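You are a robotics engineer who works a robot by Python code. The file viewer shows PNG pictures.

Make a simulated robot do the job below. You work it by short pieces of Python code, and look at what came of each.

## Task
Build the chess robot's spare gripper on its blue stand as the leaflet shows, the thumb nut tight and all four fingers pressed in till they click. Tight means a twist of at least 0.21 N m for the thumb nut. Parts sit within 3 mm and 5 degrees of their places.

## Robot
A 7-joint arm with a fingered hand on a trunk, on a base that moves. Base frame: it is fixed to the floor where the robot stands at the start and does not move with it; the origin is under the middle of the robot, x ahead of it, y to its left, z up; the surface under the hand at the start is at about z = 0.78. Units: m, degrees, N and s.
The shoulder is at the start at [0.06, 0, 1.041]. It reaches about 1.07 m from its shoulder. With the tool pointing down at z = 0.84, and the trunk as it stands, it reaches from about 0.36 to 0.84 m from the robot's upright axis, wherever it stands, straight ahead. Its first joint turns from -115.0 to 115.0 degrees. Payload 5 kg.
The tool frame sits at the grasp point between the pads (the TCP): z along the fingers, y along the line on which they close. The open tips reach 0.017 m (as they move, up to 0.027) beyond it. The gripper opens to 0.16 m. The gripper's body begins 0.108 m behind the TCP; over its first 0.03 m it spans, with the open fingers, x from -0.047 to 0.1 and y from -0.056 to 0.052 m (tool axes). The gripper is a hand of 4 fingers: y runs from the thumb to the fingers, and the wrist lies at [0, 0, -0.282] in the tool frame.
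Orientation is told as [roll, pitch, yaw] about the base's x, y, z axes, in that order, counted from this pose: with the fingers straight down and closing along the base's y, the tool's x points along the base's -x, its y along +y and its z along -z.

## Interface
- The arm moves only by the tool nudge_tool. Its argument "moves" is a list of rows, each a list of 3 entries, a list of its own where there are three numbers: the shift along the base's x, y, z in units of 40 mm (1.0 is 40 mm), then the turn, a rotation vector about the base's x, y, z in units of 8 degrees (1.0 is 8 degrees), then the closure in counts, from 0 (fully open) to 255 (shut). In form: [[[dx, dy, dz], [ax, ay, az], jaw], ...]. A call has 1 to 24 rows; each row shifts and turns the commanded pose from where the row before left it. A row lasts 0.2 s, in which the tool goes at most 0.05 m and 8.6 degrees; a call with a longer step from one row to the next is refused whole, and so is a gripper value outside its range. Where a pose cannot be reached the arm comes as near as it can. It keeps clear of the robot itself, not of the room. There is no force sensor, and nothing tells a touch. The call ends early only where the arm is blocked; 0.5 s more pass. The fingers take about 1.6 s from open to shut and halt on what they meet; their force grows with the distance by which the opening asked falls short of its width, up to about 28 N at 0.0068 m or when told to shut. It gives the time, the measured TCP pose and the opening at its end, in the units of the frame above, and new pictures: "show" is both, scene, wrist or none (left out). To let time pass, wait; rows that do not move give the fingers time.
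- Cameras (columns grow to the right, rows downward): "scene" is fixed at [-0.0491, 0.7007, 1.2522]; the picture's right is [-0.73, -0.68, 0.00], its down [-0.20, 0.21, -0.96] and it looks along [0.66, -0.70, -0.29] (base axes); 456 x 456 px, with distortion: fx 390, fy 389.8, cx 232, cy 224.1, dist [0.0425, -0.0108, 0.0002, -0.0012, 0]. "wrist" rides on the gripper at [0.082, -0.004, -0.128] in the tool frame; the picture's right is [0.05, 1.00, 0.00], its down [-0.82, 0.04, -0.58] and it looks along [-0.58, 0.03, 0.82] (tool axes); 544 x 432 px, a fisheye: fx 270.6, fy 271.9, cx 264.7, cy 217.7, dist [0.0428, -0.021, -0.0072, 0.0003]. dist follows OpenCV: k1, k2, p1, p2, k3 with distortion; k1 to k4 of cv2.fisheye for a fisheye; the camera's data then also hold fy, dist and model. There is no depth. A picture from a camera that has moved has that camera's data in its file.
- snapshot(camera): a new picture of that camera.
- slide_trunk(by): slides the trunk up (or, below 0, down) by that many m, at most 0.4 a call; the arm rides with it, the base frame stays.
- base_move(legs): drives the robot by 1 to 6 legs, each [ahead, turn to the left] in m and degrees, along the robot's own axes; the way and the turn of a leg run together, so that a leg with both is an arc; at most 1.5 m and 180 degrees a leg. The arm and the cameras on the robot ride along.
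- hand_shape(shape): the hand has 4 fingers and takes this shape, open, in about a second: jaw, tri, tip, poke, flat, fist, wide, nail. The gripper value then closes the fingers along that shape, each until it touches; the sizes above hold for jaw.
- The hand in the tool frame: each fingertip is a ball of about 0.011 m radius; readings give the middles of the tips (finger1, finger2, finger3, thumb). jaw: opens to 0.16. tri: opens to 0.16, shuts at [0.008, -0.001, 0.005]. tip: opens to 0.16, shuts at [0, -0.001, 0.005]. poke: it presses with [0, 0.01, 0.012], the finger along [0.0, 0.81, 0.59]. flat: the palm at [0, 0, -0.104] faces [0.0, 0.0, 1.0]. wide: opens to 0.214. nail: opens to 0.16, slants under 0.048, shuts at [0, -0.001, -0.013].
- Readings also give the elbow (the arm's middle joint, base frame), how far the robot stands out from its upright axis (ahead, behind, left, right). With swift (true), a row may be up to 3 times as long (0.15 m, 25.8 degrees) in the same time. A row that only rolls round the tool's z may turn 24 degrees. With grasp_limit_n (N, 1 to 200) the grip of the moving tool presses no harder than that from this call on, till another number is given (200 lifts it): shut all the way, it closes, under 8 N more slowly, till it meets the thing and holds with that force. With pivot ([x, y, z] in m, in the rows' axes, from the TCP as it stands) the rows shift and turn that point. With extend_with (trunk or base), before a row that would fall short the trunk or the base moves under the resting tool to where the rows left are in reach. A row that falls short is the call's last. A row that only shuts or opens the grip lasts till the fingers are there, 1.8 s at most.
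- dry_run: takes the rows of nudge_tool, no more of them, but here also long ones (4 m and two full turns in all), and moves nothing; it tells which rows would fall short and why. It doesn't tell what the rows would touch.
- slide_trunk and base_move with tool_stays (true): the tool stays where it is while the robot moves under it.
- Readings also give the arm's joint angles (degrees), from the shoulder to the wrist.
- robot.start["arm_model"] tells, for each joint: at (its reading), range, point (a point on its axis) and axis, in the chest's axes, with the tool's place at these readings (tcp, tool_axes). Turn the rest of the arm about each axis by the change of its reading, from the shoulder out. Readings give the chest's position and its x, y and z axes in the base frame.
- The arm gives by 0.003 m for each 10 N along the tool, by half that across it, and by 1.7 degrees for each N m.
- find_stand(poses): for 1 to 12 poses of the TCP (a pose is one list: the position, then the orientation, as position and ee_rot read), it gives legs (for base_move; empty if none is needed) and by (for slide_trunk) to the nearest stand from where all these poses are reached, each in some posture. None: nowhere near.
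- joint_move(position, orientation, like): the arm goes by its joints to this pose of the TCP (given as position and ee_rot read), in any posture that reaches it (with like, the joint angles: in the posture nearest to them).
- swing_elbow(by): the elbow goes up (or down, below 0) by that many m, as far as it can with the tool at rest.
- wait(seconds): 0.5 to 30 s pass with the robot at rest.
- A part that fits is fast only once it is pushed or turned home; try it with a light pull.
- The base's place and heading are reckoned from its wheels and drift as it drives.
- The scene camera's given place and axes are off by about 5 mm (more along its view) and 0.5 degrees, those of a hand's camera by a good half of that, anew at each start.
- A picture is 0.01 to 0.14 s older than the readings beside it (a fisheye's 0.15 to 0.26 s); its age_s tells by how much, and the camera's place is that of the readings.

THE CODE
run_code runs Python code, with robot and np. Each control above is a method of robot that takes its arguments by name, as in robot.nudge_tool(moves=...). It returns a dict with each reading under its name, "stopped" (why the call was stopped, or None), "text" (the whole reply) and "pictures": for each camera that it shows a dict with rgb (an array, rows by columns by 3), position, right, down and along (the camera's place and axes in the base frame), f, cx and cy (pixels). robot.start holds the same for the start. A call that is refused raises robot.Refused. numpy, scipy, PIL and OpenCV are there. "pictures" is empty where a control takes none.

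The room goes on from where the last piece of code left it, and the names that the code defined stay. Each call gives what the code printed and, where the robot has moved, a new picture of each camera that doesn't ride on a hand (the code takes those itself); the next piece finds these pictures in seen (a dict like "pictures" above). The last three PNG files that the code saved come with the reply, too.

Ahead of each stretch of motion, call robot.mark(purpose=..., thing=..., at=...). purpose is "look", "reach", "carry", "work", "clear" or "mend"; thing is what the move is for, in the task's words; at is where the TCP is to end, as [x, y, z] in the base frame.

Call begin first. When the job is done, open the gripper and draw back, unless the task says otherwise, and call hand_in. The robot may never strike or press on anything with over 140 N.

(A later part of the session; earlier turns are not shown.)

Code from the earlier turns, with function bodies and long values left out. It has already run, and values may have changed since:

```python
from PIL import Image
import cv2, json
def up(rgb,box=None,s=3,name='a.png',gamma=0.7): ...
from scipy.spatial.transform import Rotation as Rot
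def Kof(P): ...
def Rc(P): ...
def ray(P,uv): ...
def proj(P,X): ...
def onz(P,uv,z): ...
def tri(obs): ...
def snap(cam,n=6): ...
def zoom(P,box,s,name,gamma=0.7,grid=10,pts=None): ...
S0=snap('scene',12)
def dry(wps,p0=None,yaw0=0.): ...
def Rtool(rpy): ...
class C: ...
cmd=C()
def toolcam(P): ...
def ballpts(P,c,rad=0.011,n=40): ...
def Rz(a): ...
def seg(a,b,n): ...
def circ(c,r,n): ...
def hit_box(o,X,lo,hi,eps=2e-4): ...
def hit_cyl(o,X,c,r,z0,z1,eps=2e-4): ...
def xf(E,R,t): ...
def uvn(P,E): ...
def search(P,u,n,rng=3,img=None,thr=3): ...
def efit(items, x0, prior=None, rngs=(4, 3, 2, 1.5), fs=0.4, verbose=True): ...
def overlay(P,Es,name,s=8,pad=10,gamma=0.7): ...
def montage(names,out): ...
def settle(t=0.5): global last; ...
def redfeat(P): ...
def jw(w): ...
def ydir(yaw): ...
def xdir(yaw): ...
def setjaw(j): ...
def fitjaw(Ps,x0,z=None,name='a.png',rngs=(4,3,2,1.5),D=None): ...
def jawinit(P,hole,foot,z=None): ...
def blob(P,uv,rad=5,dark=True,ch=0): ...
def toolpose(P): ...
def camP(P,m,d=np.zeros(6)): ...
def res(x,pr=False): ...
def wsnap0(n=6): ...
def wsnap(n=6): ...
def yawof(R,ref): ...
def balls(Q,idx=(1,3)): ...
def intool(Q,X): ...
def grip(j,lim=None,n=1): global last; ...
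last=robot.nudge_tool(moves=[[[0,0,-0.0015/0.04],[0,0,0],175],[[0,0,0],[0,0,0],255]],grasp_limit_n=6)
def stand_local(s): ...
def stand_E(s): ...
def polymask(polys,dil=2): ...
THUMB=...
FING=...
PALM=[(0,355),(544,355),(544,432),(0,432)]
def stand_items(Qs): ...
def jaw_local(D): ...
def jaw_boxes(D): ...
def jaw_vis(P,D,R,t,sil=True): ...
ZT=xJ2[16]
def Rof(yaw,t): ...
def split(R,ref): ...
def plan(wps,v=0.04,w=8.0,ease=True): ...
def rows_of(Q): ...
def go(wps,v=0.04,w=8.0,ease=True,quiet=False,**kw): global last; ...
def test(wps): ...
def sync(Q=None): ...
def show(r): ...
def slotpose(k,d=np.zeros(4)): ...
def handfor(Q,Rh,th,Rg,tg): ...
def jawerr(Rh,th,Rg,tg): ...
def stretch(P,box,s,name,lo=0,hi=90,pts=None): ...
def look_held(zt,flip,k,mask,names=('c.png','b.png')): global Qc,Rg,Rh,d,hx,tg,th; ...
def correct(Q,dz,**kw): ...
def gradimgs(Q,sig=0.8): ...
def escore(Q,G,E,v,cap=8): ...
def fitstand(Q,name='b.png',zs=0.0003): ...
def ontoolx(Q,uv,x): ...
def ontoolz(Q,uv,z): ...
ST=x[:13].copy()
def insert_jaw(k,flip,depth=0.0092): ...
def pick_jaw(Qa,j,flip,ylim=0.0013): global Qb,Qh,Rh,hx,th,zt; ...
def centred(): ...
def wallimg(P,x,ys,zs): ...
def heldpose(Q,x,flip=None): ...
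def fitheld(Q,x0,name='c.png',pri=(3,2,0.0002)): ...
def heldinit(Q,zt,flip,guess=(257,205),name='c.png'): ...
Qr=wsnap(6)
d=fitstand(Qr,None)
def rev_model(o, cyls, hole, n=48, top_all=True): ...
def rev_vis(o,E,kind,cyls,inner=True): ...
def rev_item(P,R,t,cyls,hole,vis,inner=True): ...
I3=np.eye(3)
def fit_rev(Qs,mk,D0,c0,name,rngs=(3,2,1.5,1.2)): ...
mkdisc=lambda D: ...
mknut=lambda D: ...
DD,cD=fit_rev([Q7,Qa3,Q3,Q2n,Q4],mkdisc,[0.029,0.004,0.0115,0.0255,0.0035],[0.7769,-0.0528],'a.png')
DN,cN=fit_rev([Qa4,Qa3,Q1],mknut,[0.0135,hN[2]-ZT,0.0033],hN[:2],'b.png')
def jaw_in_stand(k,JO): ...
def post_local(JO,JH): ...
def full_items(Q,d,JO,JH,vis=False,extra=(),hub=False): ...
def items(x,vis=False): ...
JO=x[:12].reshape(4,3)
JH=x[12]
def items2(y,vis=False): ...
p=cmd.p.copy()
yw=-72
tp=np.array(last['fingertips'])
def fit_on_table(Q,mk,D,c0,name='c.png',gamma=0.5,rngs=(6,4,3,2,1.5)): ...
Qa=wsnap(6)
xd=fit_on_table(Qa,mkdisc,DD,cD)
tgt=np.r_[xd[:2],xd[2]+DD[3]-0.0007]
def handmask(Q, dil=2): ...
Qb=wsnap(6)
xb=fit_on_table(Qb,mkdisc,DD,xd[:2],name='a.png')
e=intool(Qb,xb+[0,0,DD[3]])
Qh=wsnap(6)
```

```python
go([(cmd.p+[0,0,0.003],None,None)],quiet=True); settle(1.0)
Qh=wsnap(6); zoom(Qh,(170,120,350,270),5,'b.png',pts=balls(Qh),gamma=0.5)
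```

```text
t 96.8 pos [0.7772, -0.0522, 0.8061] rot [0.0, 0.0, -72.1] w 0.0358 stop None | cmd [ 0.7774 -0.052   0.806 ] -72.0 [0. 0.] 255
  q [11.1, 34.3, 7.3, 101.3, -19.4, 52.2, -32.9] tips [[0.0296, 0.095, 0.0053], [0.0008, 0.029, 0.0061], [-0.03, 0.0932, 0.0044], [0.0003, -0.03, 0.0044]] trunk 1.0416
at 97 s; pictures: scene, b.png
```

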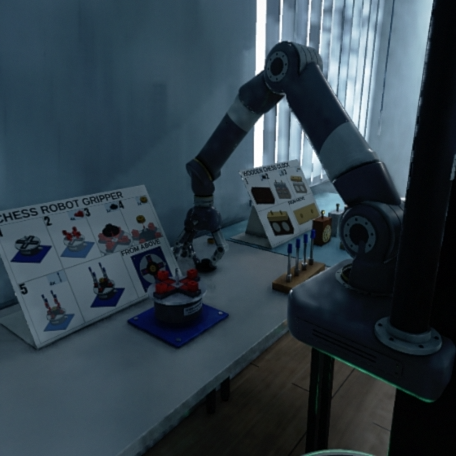

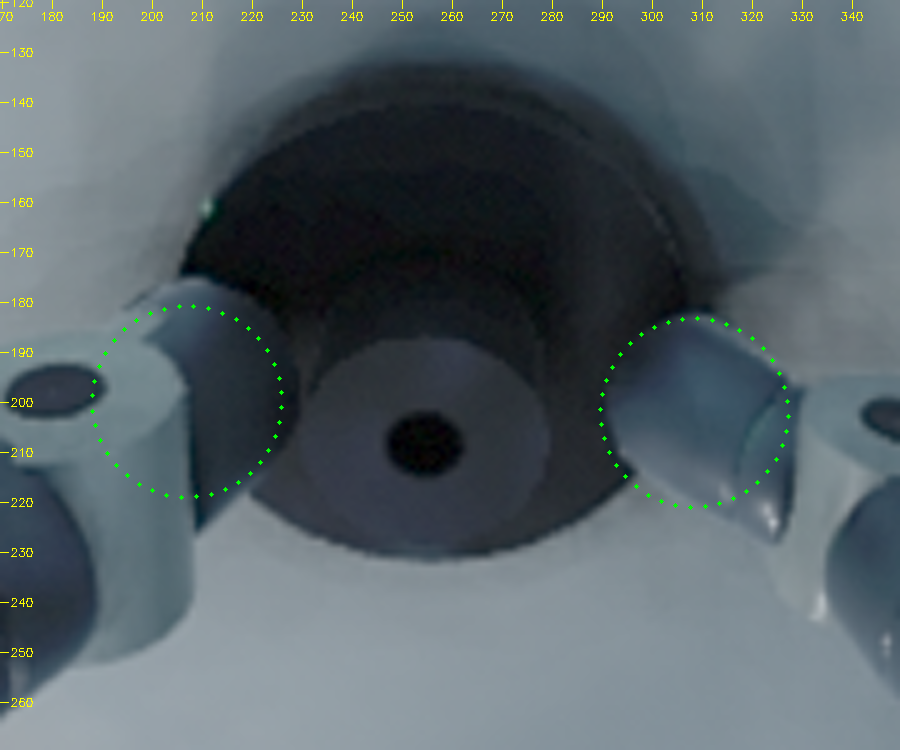

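```python
Qh2=wsnap(12); Sx=snap('scene',12)
for Q in (Qb,Qh2): print(blob(Q,(328,336),5,ch=0),Q['tp'])
stretch(Qh2,(170,120,350,270),6,'a.png',0,80); zoom(Sx,(175,225,240,285),14,'t0.png'); zoom(S0,(175,225,240,285),14,'t1.png'); montage(['t0.png','t1.png'],'b.png'); Image.open('a.png').save('a.png')
Qh2['mask']=handmask(Qh2)
def fit_rev_held(Q,cyls,hole,x0,name='c.png',zs=0.001,ts=4,gamma=0.5,rngs=(4,3,2,1.5)):
    def pose(x):
        R=Q['tR']@Rot.from_rotvec(np.radians([x[3],x[4],0])).as_matrix()@np.diag([1.,-1,-1]); return R,Q['tp']+Q['tR']@x[:3]-R@[0,0,hole[1]]
    def items(x,vis=False): return [rev_item(Q,*pose(x),cyls,hole,vis)]
    x,sd=efit(items,x0,prior=lambda x:[(x[2]-x0[2])/zs,x[3]/ts,x[4]/ts],rngs=rngs)
    if name: overlay(Q,[items(x)[0][1][items(x,True)[0]]],name,gamma=gamma)
    print('held',x,sd); return x,pose(x)
hx,(Rh,th)=fit_rev_held(Qh2,*mkdisc(DD),np.r_[ontoolz(Qh2,[(254.8,208)],-0.001)[0],0,0],zs=0.003); print(th)
```

```text
(np.float64(330.15052848988637), np.float64(346.73213461302294)) [ 0.7783 -0.0525  0.8026]
(np.float64(329.954768508668), np.float64(345.1241732451062)) [ 0.7766 -0.0517  0.8055]
n [79] med [0.17]
held [-0.0009 -0.0023 -0.0008  0.0789  0.6302] [0.0002 0.0001 0.0003 0.222  0.161 ]
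[ 0.7746 -0.0529  0.7803]
at 97 s; pictures: b.png, a.png, c.png
```

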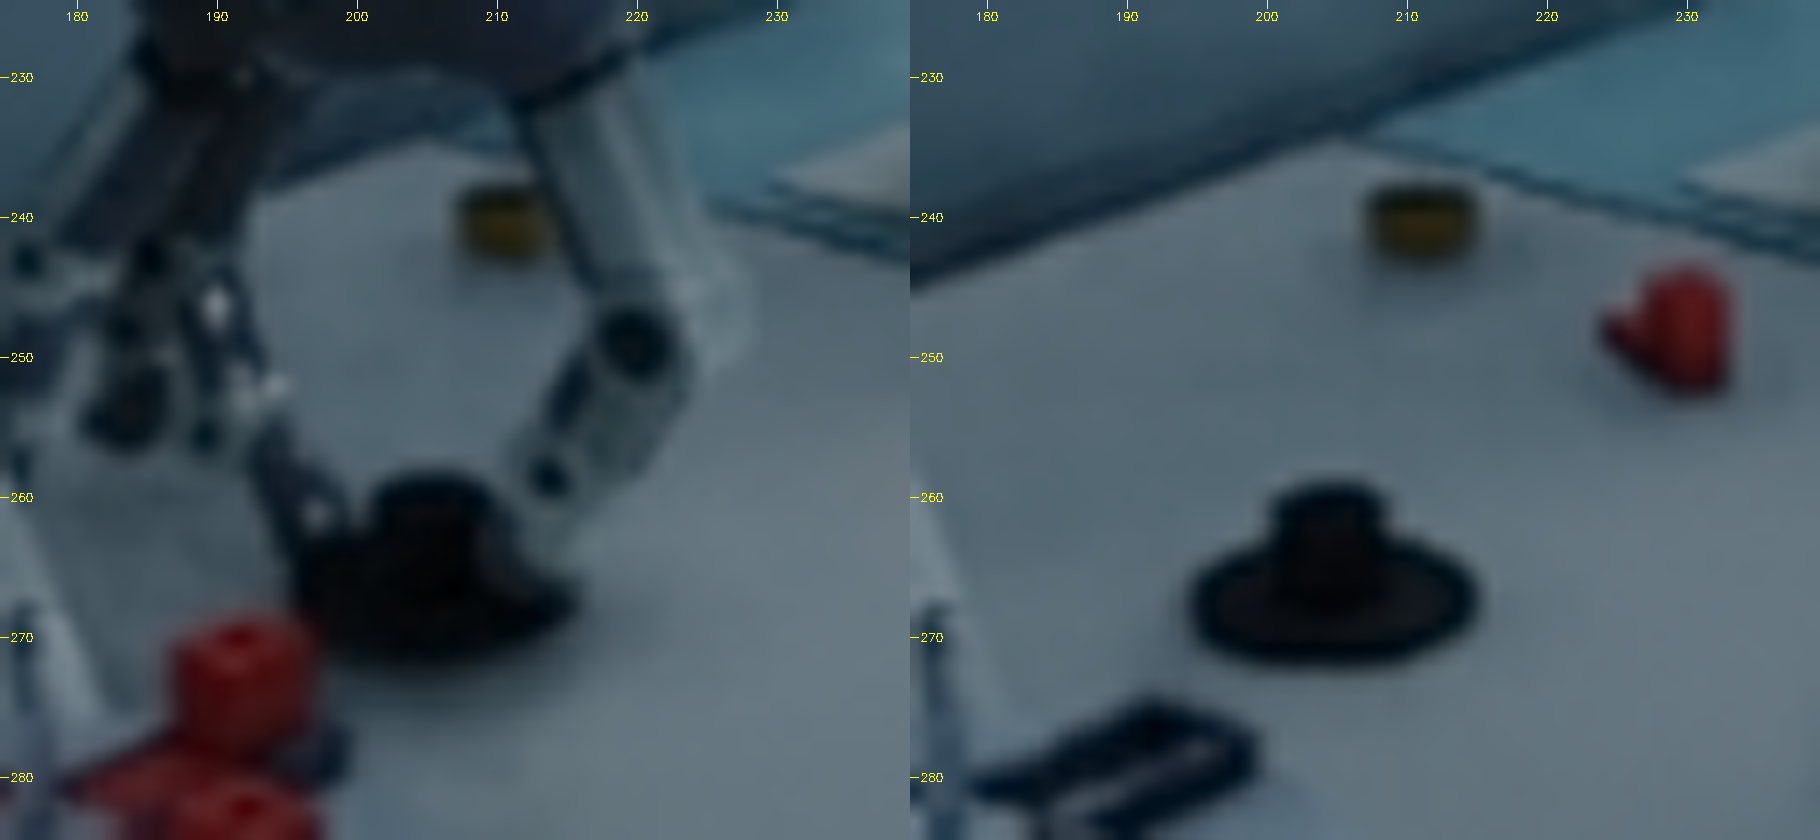

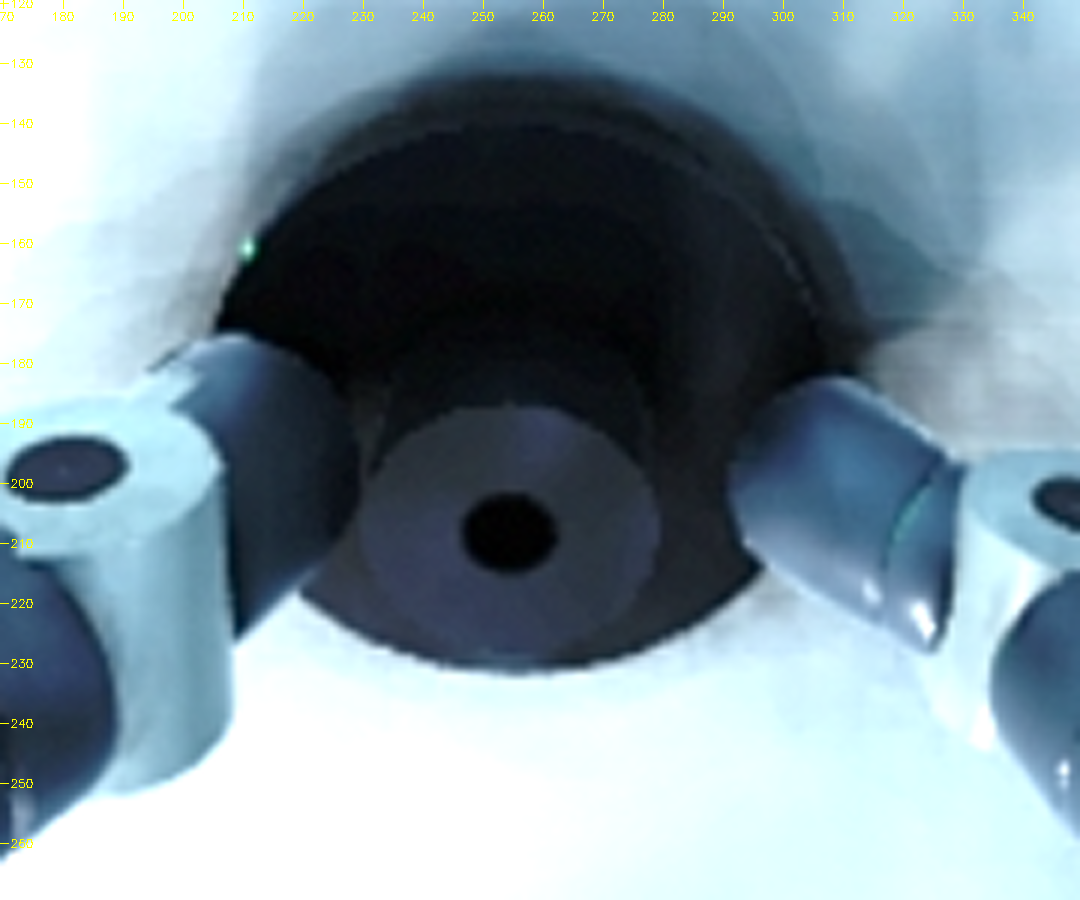

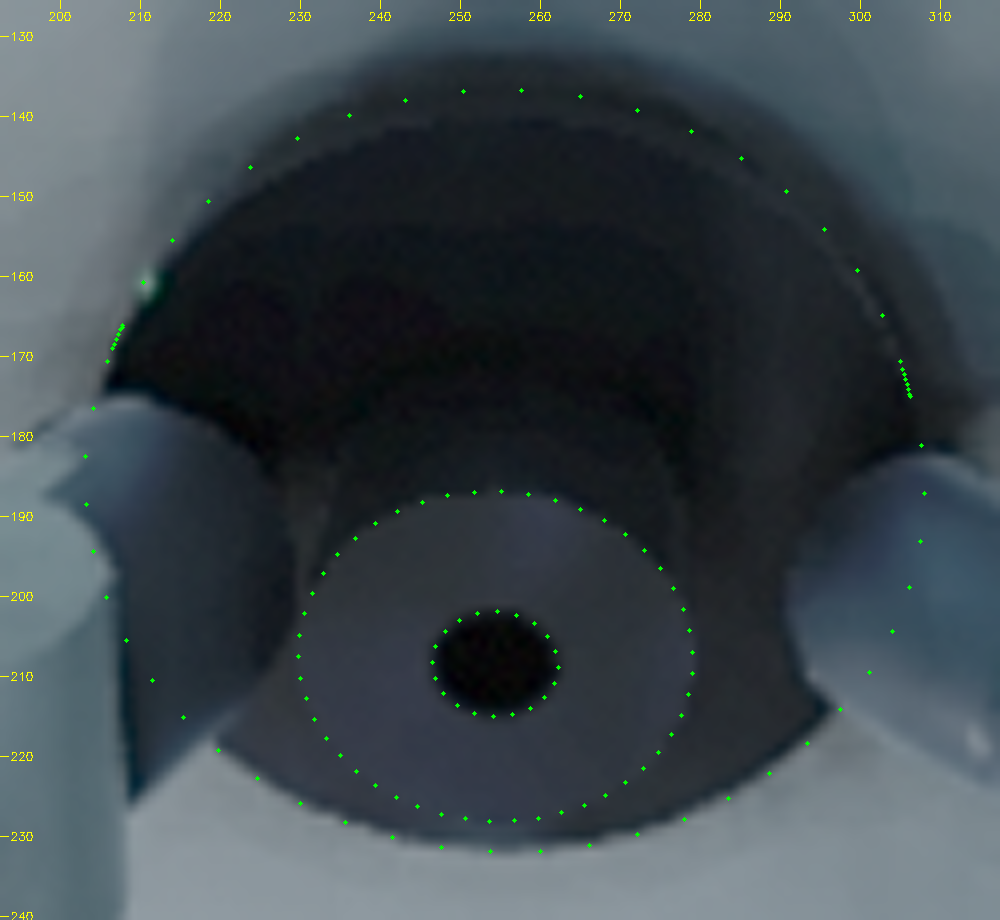

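```python
robot.mark(purpose='carry',thing='black disc',at=[0.5996,0.1974,0.892])
sync(Qh2); p0=cmd.p.copy()
go([(p0+[0,0,0.016],None,None)],v=0.008,ease=False,grasp_limit_n=9)
Qc=wsnap(5); Qc['mask']=handmask(Qc); hx2,(Rh,th)=fit_rev_held(Qc,*mkdisc(DD),hx,name='a.png')
assert np.abs(hx2[:3]-hx[:3]).max()<0.003 and th[2]>0.79
hx=hx2; sync(Qc)
def axis_goal(Q,Rh,th,goal,yaw):
    # hand pose that sets the held round thing upright with its base point at goal, at this yaw
    a=Rh[:,2]; ax=np.cross(a,[0,0,1]); dR=Rot.from_rotvec(ax).as_matrix(); y,_=split(dR@Q['tR'],cmd.yaw); dR=Rz(yaw-y)@dR
    y,t=split(dR@Q['tR'],yaw); return goal+dR@(Q['tp']-th),y,t
p,y,t=axis_goal(Qc,Rh,th,np.r_[ST[:2],0.9135],-40); print(p,y,t)
go([(cmd.p+[-0.015,0,0.05],None,None),([0.67,-0.03,0.95],-65,None),(p+[0.005,-0.05,0.03],y,None,t),(p+[0,0,0.02],y,None,t)],v=0.04,quiet=True)
go([(p,y,None,t)],v=0.01)
def fitfull(Q,name='b.png',zs=0.0004,extra=(),hub=False):
    G=gradimgs(Q); E0=full_items(Q,np.zeros(4),JO,JH)[1]; v=full_items(Q,np.zeros(4),JO,JH,True,extra,hub); g=np.arange(-0.004,0.00401,0.0005)
    sc=np.array([[escore(Q,G,E0+[a,b,0,0,0,0],v) for b in g] for a in g]); i,j=np.unravel_index(sc.argmax(),sc.shape)
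    items=lambda d,vis=False:[full_items(Q,d,JO,JH,vis,extra,hub)]
    d,sd=efit(items,np.r_[g[i],g[j],0,0,0,0],prior=lambda d:np.r_[d[:2]/0.003,d[2]/zs,d[3]/0.3,d[4:]/0.15],rngs=(1.5,1.5,1.2))
    if name: overlay(Q,[items(d)[0][1][items(d,True)[0]]],name)
    print('stand shift',d,sd[:3]); return d
def hullmask(Q,E,dil=2):
    u=proj(Q,E[:,:3]); return polymask([cv2.convexHull(np.round(u).astype(np.int32))[:,0]],dil)
def look_rev(cyls,hole,names=('c.png','b.png'),extra=(),zs=0.0003,z0=None):
    global Qc,hx,Rh,th,d,err
    Qc=wsnap(8); Qc['mask']=handmask(Qc); x0=hx.copy()
    if z0 is not None: x0[2]=z0
    hx,(Rh,th)=fit_rev_held(Qc,cyls,hole,x0,name=names[0],zs=zs)
    Qc['mask']=Qc['mask']|hullmask(Qc,rev_item(Qc,Rh,th,cyls,hole,False)[1]); d=fitfull(Qc,names[1],extra=extra)
    err=th-np.r_[ST[:2]+d[:2],0.9055+d[2]]; print('base from stud tip (mm)',np.round(err*1000,2),'tilt',np.round(np.degrees(Rh[:2,2]),2))
look_rev(*mkdisc(DD))
```

```text
sync [-0.8  0.3 -0.4] -0.06 [ 0.11 -0.04]
t 97.6 pos [0.7788, -0.0527, 0.8223] rot [-0.3, -0.2, -72.0] w 0.0355 stop None | cmd [ 0.7766 -0.0517  0.8215] -72.1 [ 0.1 -0. ] 255
  q [10.8, 32.9, 7.2, 100.7, -20.2, 54.7, -33.5] tips [[0.0296, 0.095, 0.0053], [0.0008, 0.029, 0.0061], [-0.0301, 0.0934, 0.0042], [0.0003, -0.03, 0.0044]] trunk 1.0416
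n [92] med [0.14]
held [-0.0013 -0.0026 -0.0002 -0.0191  0.5206] [0.0001 0.0001 0.0002 0.1788 0.149 ]
sync [ 1.4 -0.1  0.8] 0.11 [-0.32  0.23]
[0.6003 0.2002 0.9393] -39.999999999999986 [-0.3492 -0.3865]
t 101.3 pos [0.5986, 0.1998, 0.9383] rot [-0.1, -0.5, -39.9] w 0.0355 stop None | cmd [0.6003 0.2002 0.9393] -40.0 [-0.3 -0.4] 255
  q [-5.0, 7.0, 25.0, 119.9, -21.1, 62.8, -34.8] tips [[0.0296, 0.095, 0.0053], [0.0008, 0.029, 0.0061], [-0.0301, 0.0934, 0.0042], [0.0003, -0.03, 0.0044]] trunk 1.0416
n [96] med [0.15]
held [-0.002  -0.0028 -0.     -0.1633  2.246 ] [0.0001 0.0001 0.0002 0.1981 0.1528]
n [156] med [0.19]
stand shift [ 0.0003 -0.0005 -0.0007  0.0397  0.0064  0.0244] [0.0001 0.0001 0.0002]
base from stud tip (mm) [-1.53  1.51  7.44] tilt [ 1.23 -1.32]
at 101 s; pictures: scene, a.png, c.png, b.png
```

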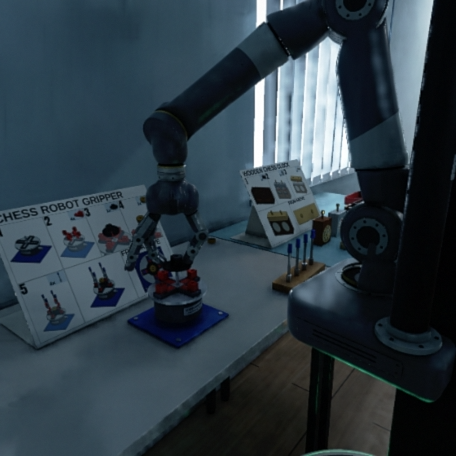

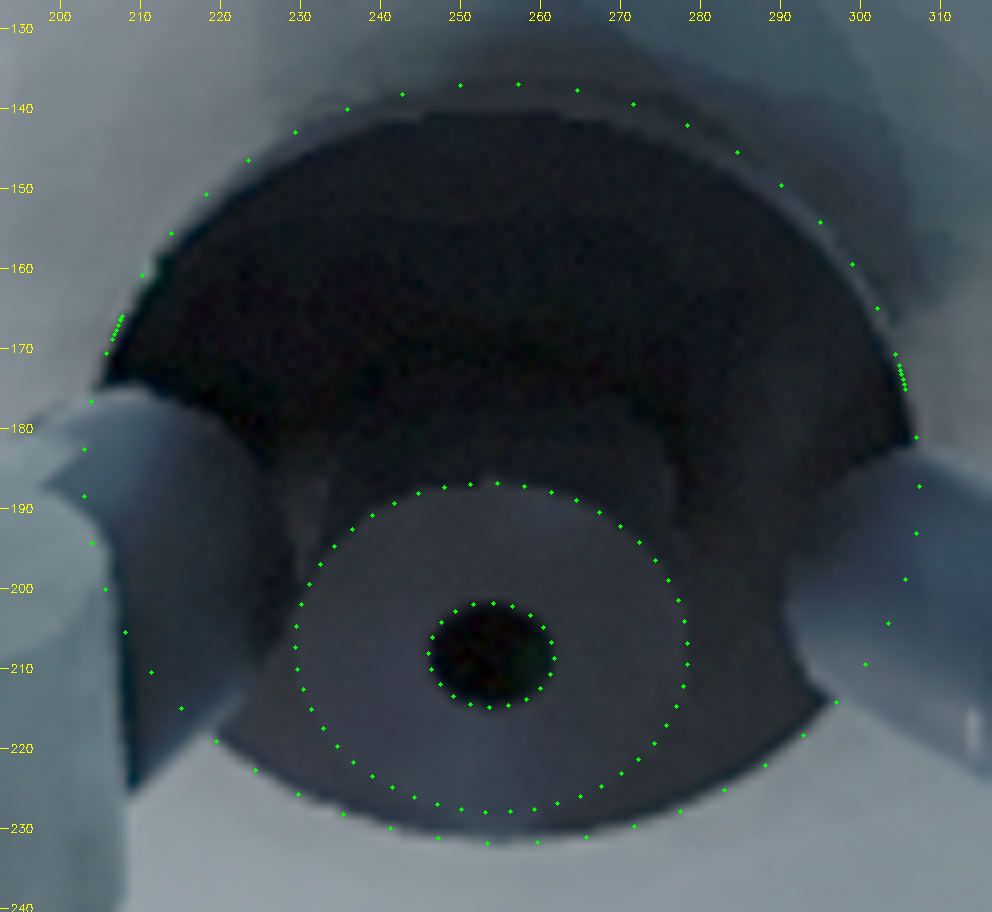

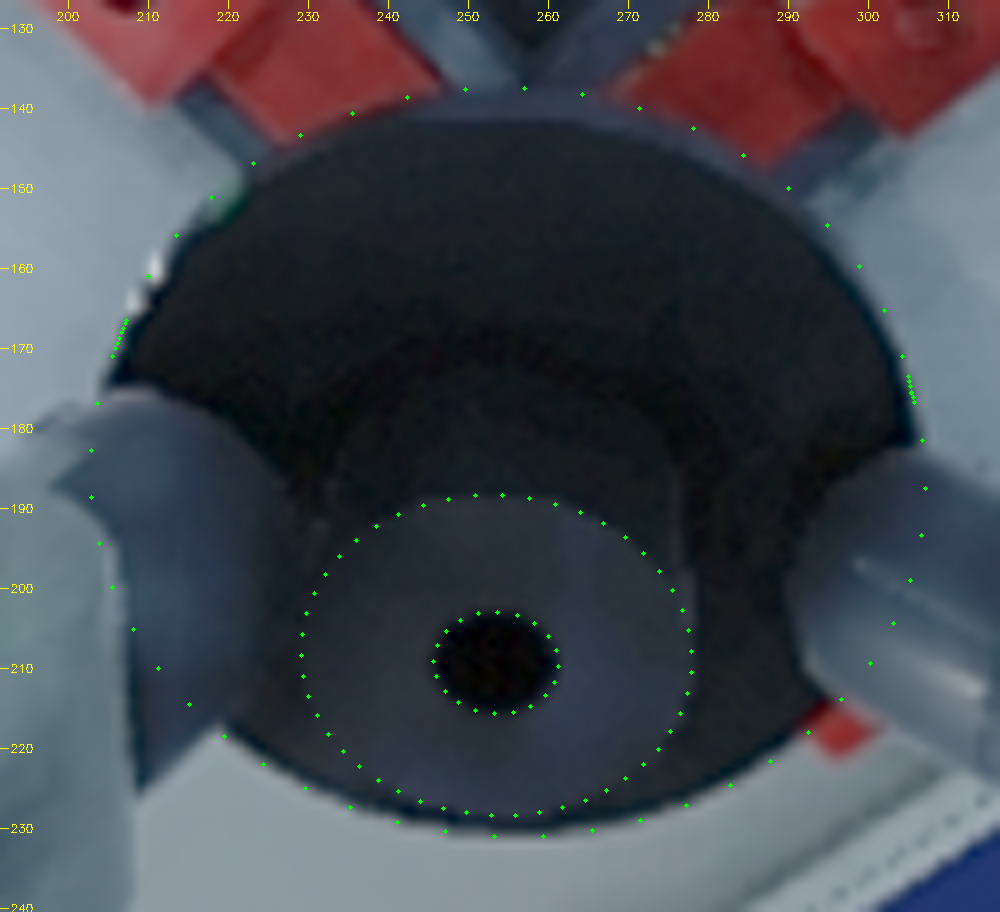

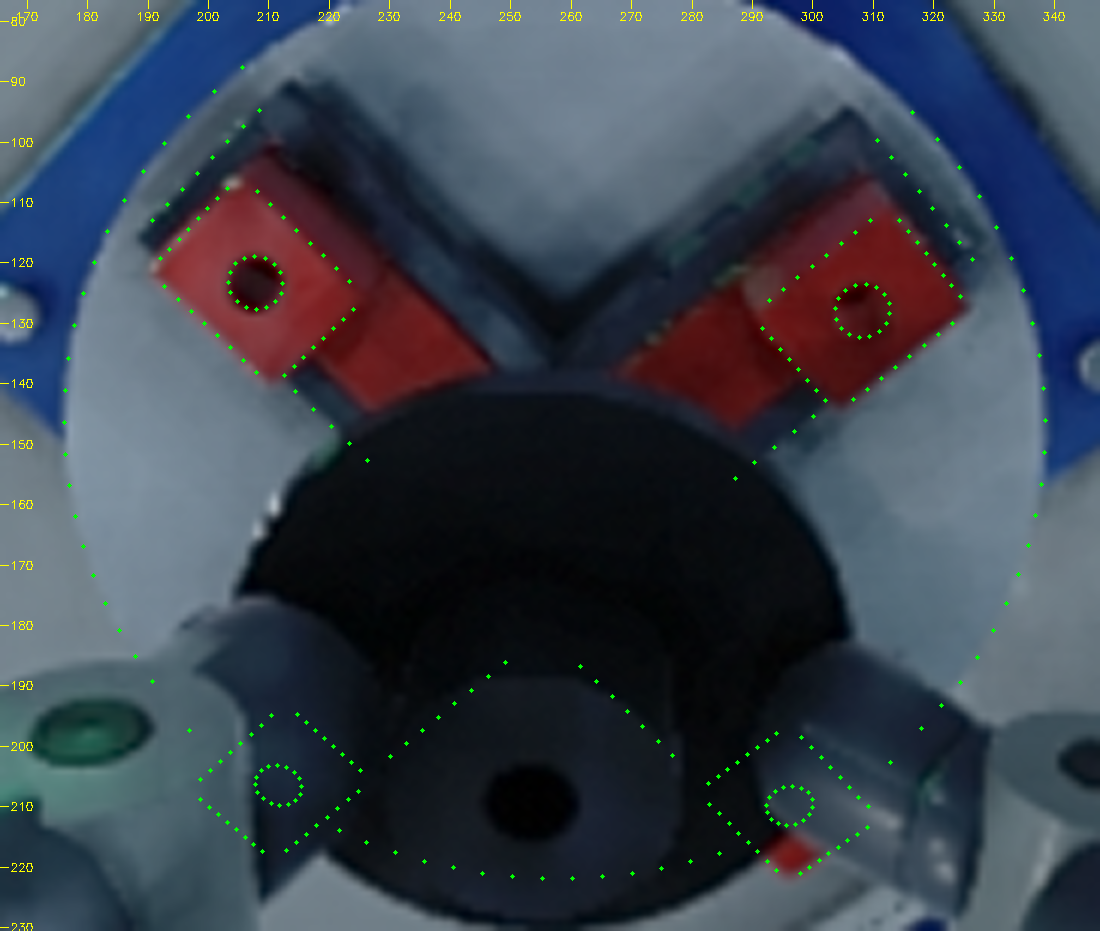

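```python
def correct_rev(dz,gain=1.0,**kw):
    sync(Qc); goal=np.r_[ST[:2]+d[:2],0.9055+d[2]+dz]; goal[:2]=th[:2]+gain*(goal[:2]-th[:2]); p,y,t=axis_goal(Qc,Rh,th,goal,cmd.yaw); return go([(p,y,None,t)],**kw)
correct_rev(0.002,v=0.003,w=1.5)
look_rev(*mkdisc(DD))
```

```text
sync [-1.1  1.1 -1.1] 0.12 [ 0.11 -0.  ]
t 101.9 pos [0.5994, 0.2003, 0.933] rot [-0.4, -2.2, -39.9] w 0.0355 stop None | cmd [0.6001 0.2004 0.9327] -39.9 [-1.6 -1.6] 255
  q [-6.0, 7.3, 25.0, 120.5, -23.2, 61.5, -31.8] tips [[0.0296, 0.095, 0.0053], [0.0008, 0.029, 0.0061], [-0.0301, 0.0934, 0.0042], [0.0003, -0.03, 0.0044]] trunk 1.0416
n [95] med [0.19]
held [-0.0021 -0.0029  0.     -0.4015  2.222 ] [0.0001 0.0001 0.0002 0.203  0.1569]
n [146] med [0.17]
stand shift [ 0.0006 -0.0015 -0.0009  0.0073 -0.0941 -0.1731] [0.0001 0.0001 0.0001]
base from stud tip (mm) [-0.75  0.91  3.55] tilt [-0.11 -0.11]
at 102 s; pictures: scene, c.png, b.png
```

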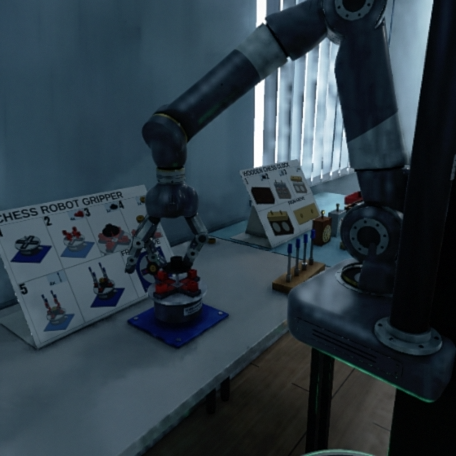

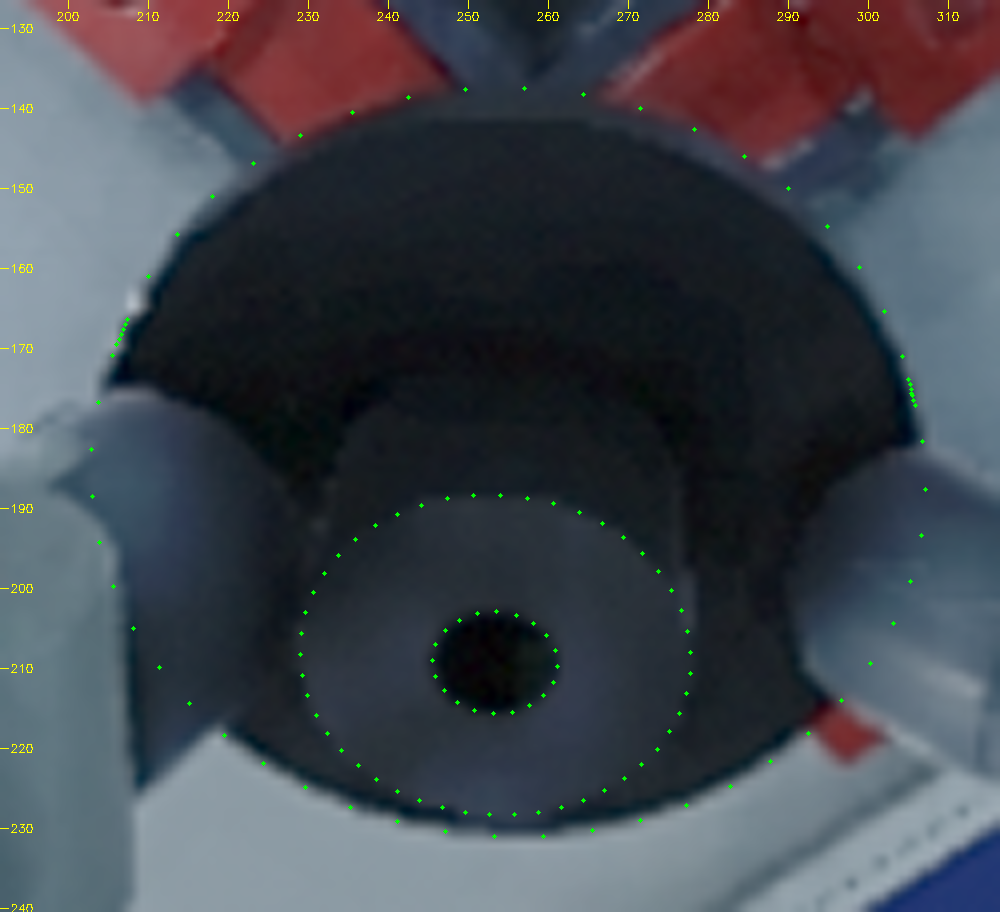

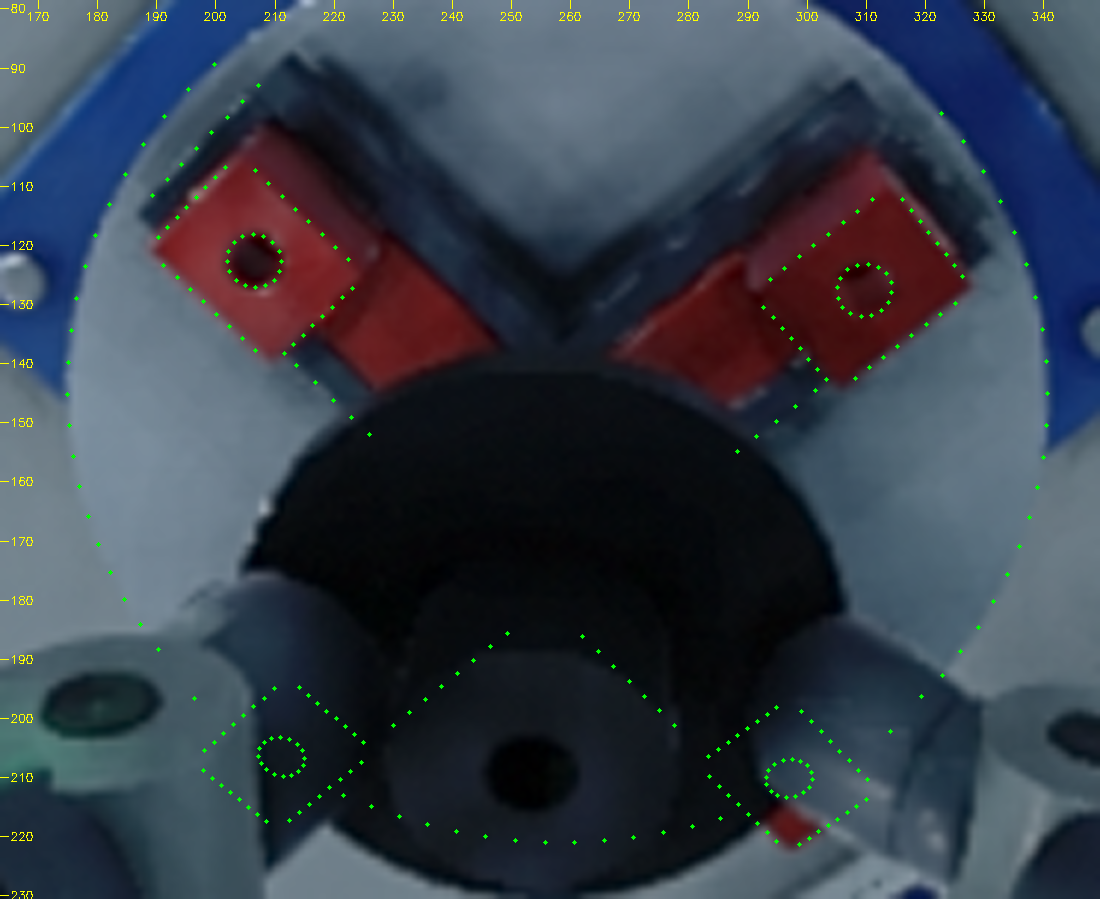

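```python
correct_rev(0.0012,v=0.003,w=1.5)
look_rev(*mkdisc(DD),names=(None,None),z0=-0.0003)
```

```text
sync [-0.4 -0.1  1.4] -0.1 [-0.06  0.07]
t 102.5 pos [0.602, 0.2004, 0.9305] rot [-0.3, -2.2, -39.9] w 0.0355 stop None | cmd [0.6005 0.1994 0.9317] -40.0 [-1.7 -1.4] 255
  q [-5.9, 7.6, 25.0, 120.6, -23.2, 61.1, -31.7] tips [[0.0296, 0.095, 0.0053], [0.0008, 0.029, 0.0061], [-0.0301, 0.0934, 0.0042], [0.0003, -0.03, 0.0044]] trunk 1.0416
n [73] med [0.14]
held [-0.0021 -0.003  -0.     -0.5526  3.0604] [0.0001 0.0001 0.0002 0.2467 0.1705]
n [143] med [0.18]
stand shift [ 0.0003  0.     -0.0008 -0.0257  0.1226 -0.0558] [0.0001 0.0001 0.0001]
base from stud tip (mm) [0.58 0.04 0.06] tilt [ 0.44 -0.78]
at 102 s; pictures: scene
```

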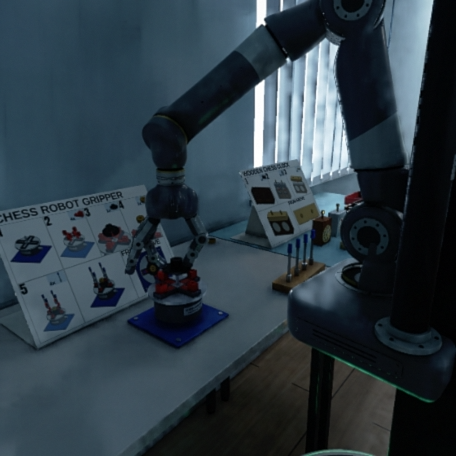

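```python
go([(cmd.p+[-0.0003,0,-0.005],None,None)],v=0.002,ease=False)
look_rev(*mkdisc(DD),zs=0.001)
```

```text
t 103.3 pos [0.6007, 0.1976, 0.9263] rot [-0.2, -2.1, -40.0] w 0.035 stop None | cmd [0.6002 0.1994 0.9267] -40.0 [-1.7 -1.4] 255
  q [-5.9, 8.0, 24.9, 120.9, -23.1, 60.3, -31.4] tips [[0.0296, 0.095, 0.0053], [0.0008, 0.029, 0.0061], [-0.0301, 0.0934, 0.0042], [0.0003, -0.03, 0.0044]] trunk 1.0416
n [102] med [0.14]
held [-0.0019 -0.0028  0.0002 -0.2679  3.3317] [0.0001 0.0001 0.0002 0.1889 0.1503]
n [159] med [0.22]
stand shift [ 0.0003 -0.0013 -0.0005  0.0801 -0.1155  0.0985] [0.0001 0.0001 0.0001]
base from stud tip (mm) [ 0.36 -0.57 -4.47] tilt [ 0.9  -0.85]
at 103 s; pictures: scene, c.png, b.png
```

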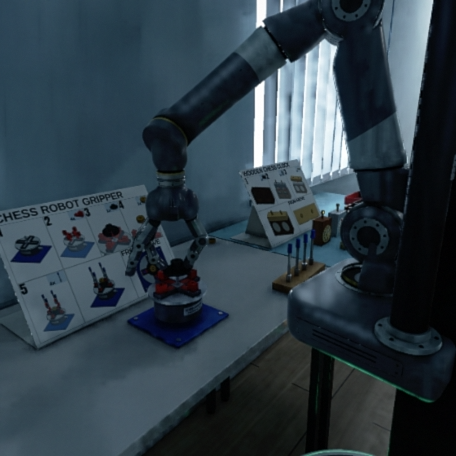

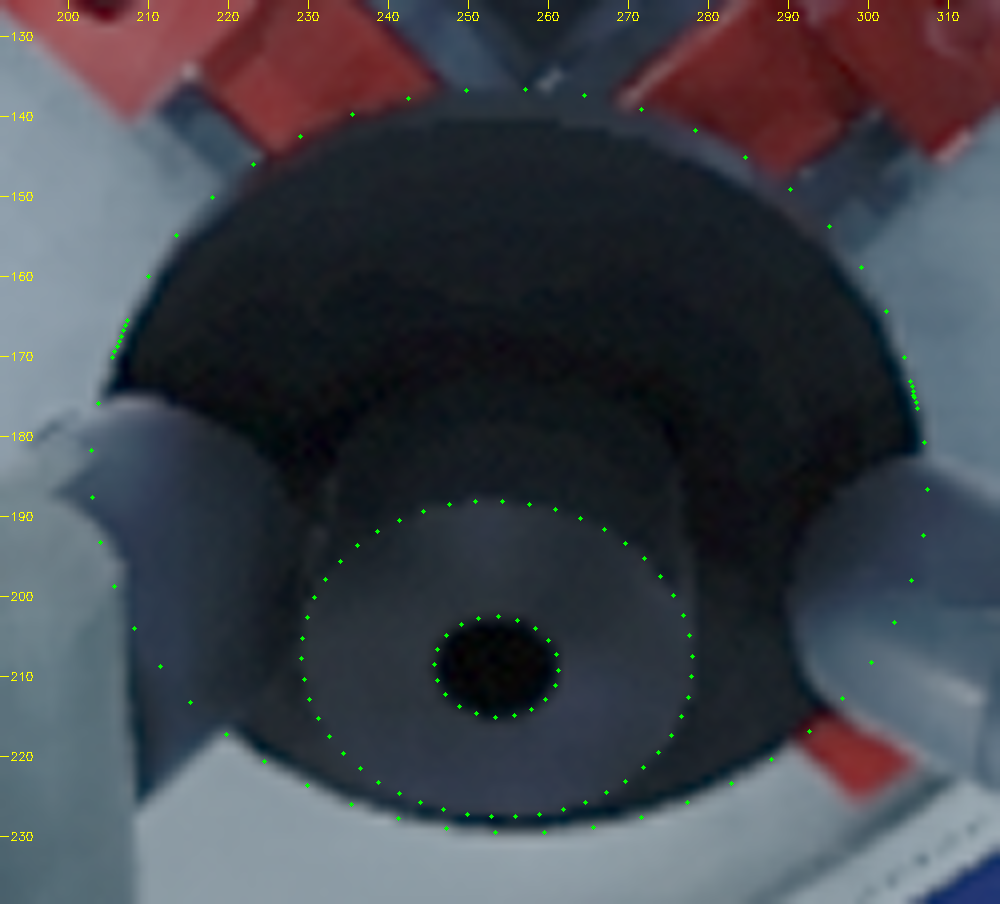

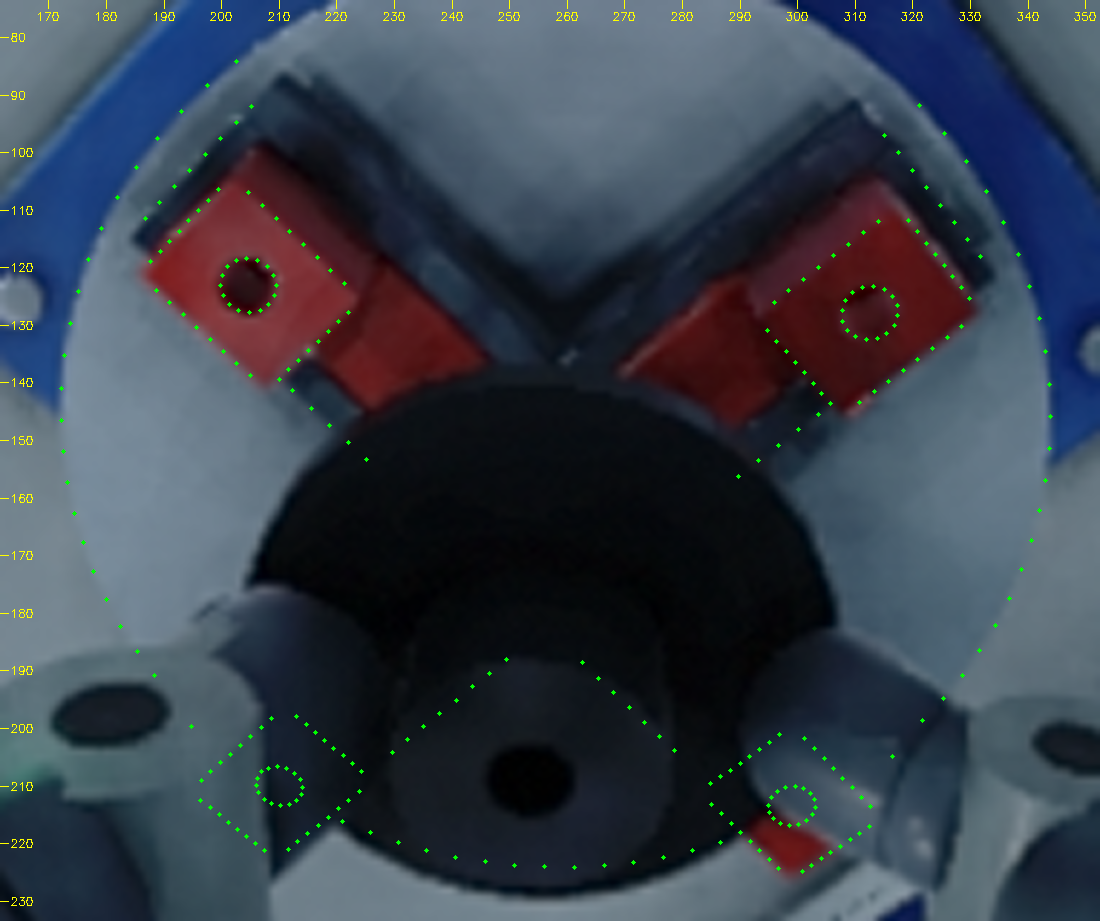

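```python
p=cmd.p.copy()
go([(p+[-0.0006,0.0007,-0.010],None,None,cmd.t+[-0.5,-0.5]),(p+[-0.0006,0.0007,-0.0335],None,None)],v=0.004,ease=False)
look_rev(*mkdisc(DD),zs=0.002)
```

```text
t 105.4 pos [0.6009, 0.199, 0.8927] rot [-0.4, -2.8, -40.0] w 0.0351 stop None | cmd [0.5996 0.2001 0.8932] -40.0 [-2.2 -1.9] 255
  q [-7.1, 11.0, 24.5, 123.1, -24.3, 54.5, -26.5] tips [[0.0296, 0.095, 0.0053], [0.0008, 0.029, 0.0061], [-0.0301, 0.0934, 0.0042], [0.0003, -0.03, 0.0044]] trunk 1.0417
n [78] med [0.24]
held [-0.0015 -0.0027  0.0001 -0.0266  2.4283] [0.0002 0.0001 0.0003 0.2484 0.1789]
n [206] med [0.17]
stand shift [ 0.0005 -0.0015 -0.0004  0.0836  0.0198 -0.0203] [0.     0.     0.0001]
base from stud tip (mm) [ -0.61  -0.5  -38.03] tilt [-0.04  0.31]
at 105 s; pictures: scene, c.png, b.png
```

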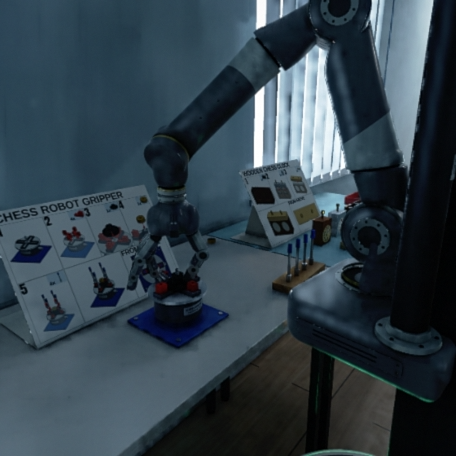

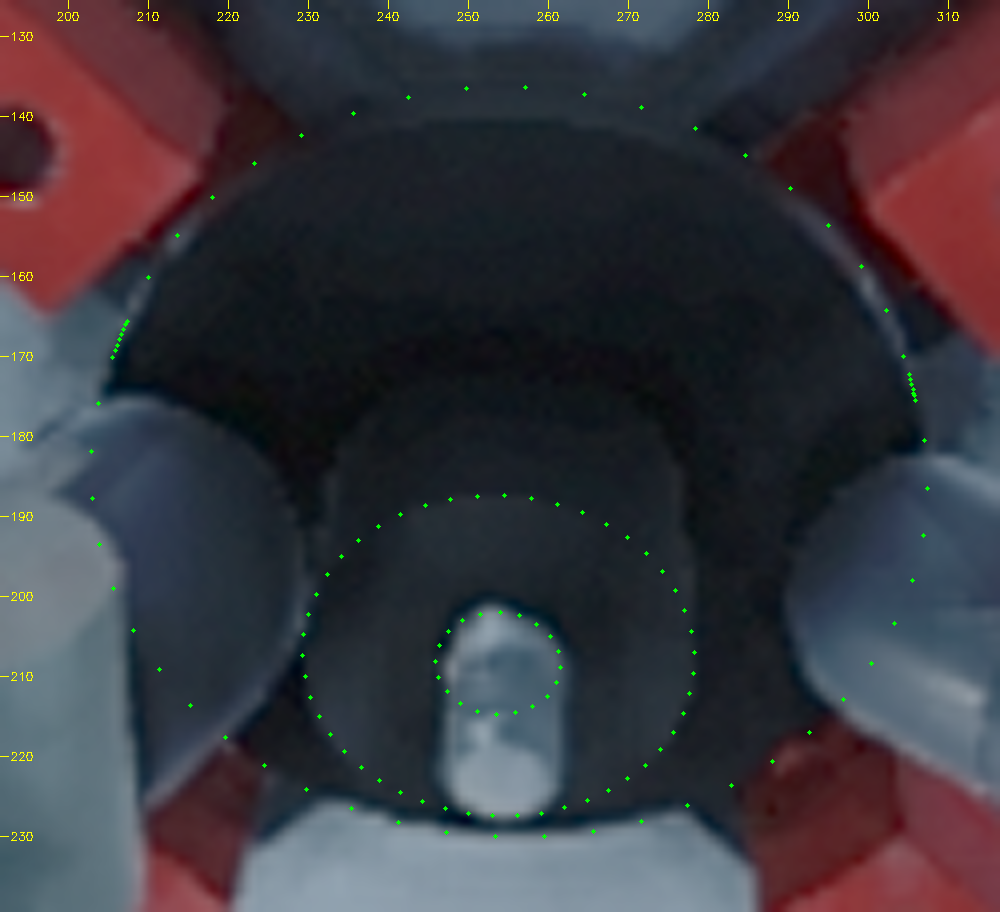

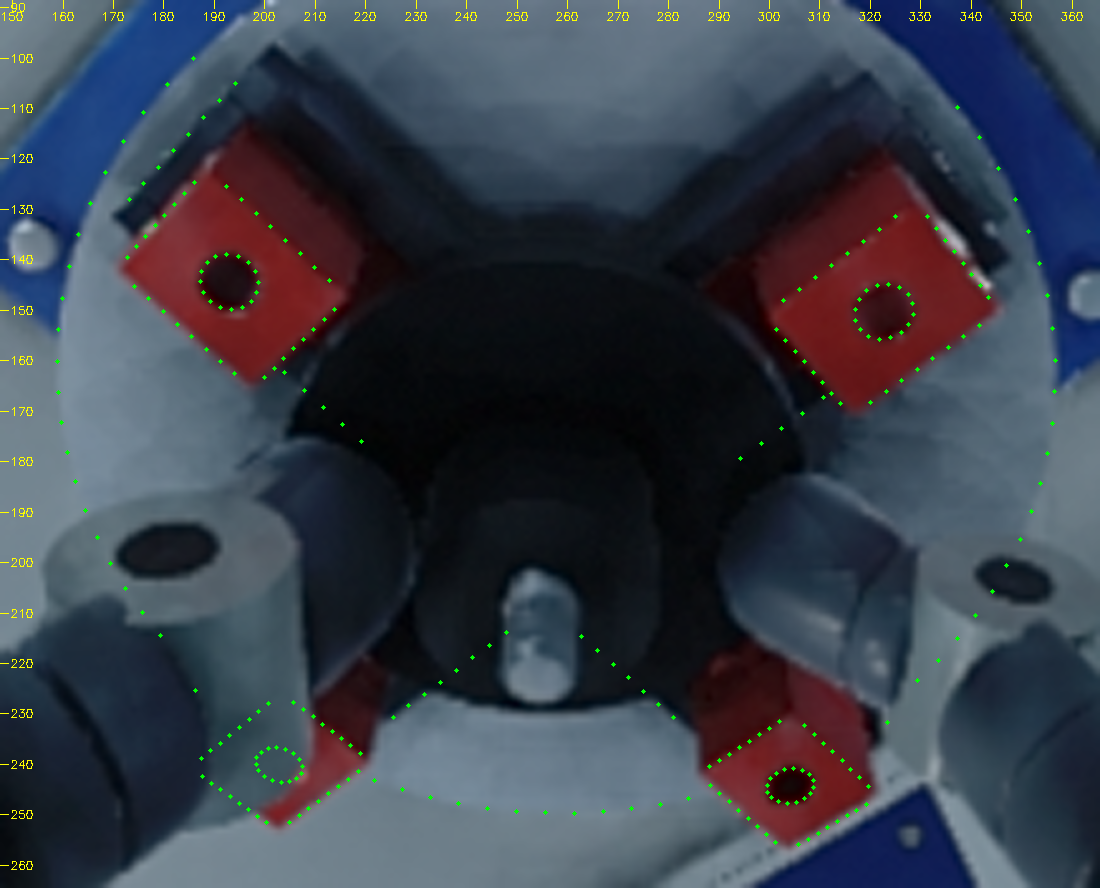

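```python
robot.mark(purpose='clear',thing='black disc',at=[0.61,0.16,0.95])
grip(jw(0.054)); Qr=wsnap(6); Qr['mask']=handmask(Qr); zoom(Qr,(150,90,370,280),5,'a.png',gamma=0.55); sync(Qr); p=cmd.p.copy()
go([(p+[0,0,0.035],None,None),([0.625,0.12,0.95],-30,None,[0,0]),([0.68,-0.06,0.94],-10,None)],v=0.04)
robot.mark(purpose='reach',thing='thumb nut',at=[float(cN[0]),float(cN[1]),0.785])
last=robot.hand_shape(shape='nail'); cmd.j=0; show(last)
print(test([([0.84,-0.20,0.89],5,jw(0.043)),(np.r_[cN,0.83],5,None),(np.r_[cN,0.775],5,None)]))
```

```text
t 106.7 pos [0.6, 0.1989, 0.8918] rot [-0.2, -2.6, -40.0] w 0.0559 stop None | cmd [0.5996 0.2001 0.8932] -40.0 [-2.2 -1.9] 169
  q [-7.1, 11.1, 24.5, 123.2, -24.3, 54.3, -26.4] tips [[0.0302, 0.1241, -0.0153], [0.0, 0.0383, 0.0054], [-0.0298, 0.1239, -0.0149], [0.0, -0.0408, 0.0037]] trunk 1.0416
sync [ 0.6 -0.8 -1. ] -0.06 [0.41 0.08]
t 109.0 pos [0.682, -0.0615, 0.9399] rot [0.0, -0.2, -9.9] w 0.0551 stop None | cmd [ 0.68 -0.06  0.94] -10.0 [0. 0.] 169
  q [18.0, 11.2, 11.4, 113.7, -20.3, 64.6, -103.0] tips [[0.0302, 0.1252, -0.0155], [0.0, 0.0383, 0.0054], [-0.0298, 0.1239, -0.0149], [-0.0004, -0.04, 0.0045]] trunk 1.0416
t 109.9 pos [0.6819, -0.0611, 0.9398] rot [-0.1, -0.3, -10.0] w 0.1599 stop None | cmd [ 0.68 -0.06  0.94] -10.0 [0. 0.] 0
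  q [17.9, 11.1, 11.4, 113.8, -20.4, 64.5, -102.6] tips [[0.0302, 0.1252, -0.0155], [0.0002, 0.0905, 0.007], [-0.0298, 0.1239, -0.0149], [0.0004, -0.0895, 0.0057]] trunk 1.0416
every row is in reach
fingertips at the last pose, as now bent (base frame): [[0.9, -0.111, 0.789], [0.933, -0.143, 0.768], [0.959, -0.107, 0.79], [0.949, -0.321, 0.769]]
at 110 s; pictures: scene, a.png
```

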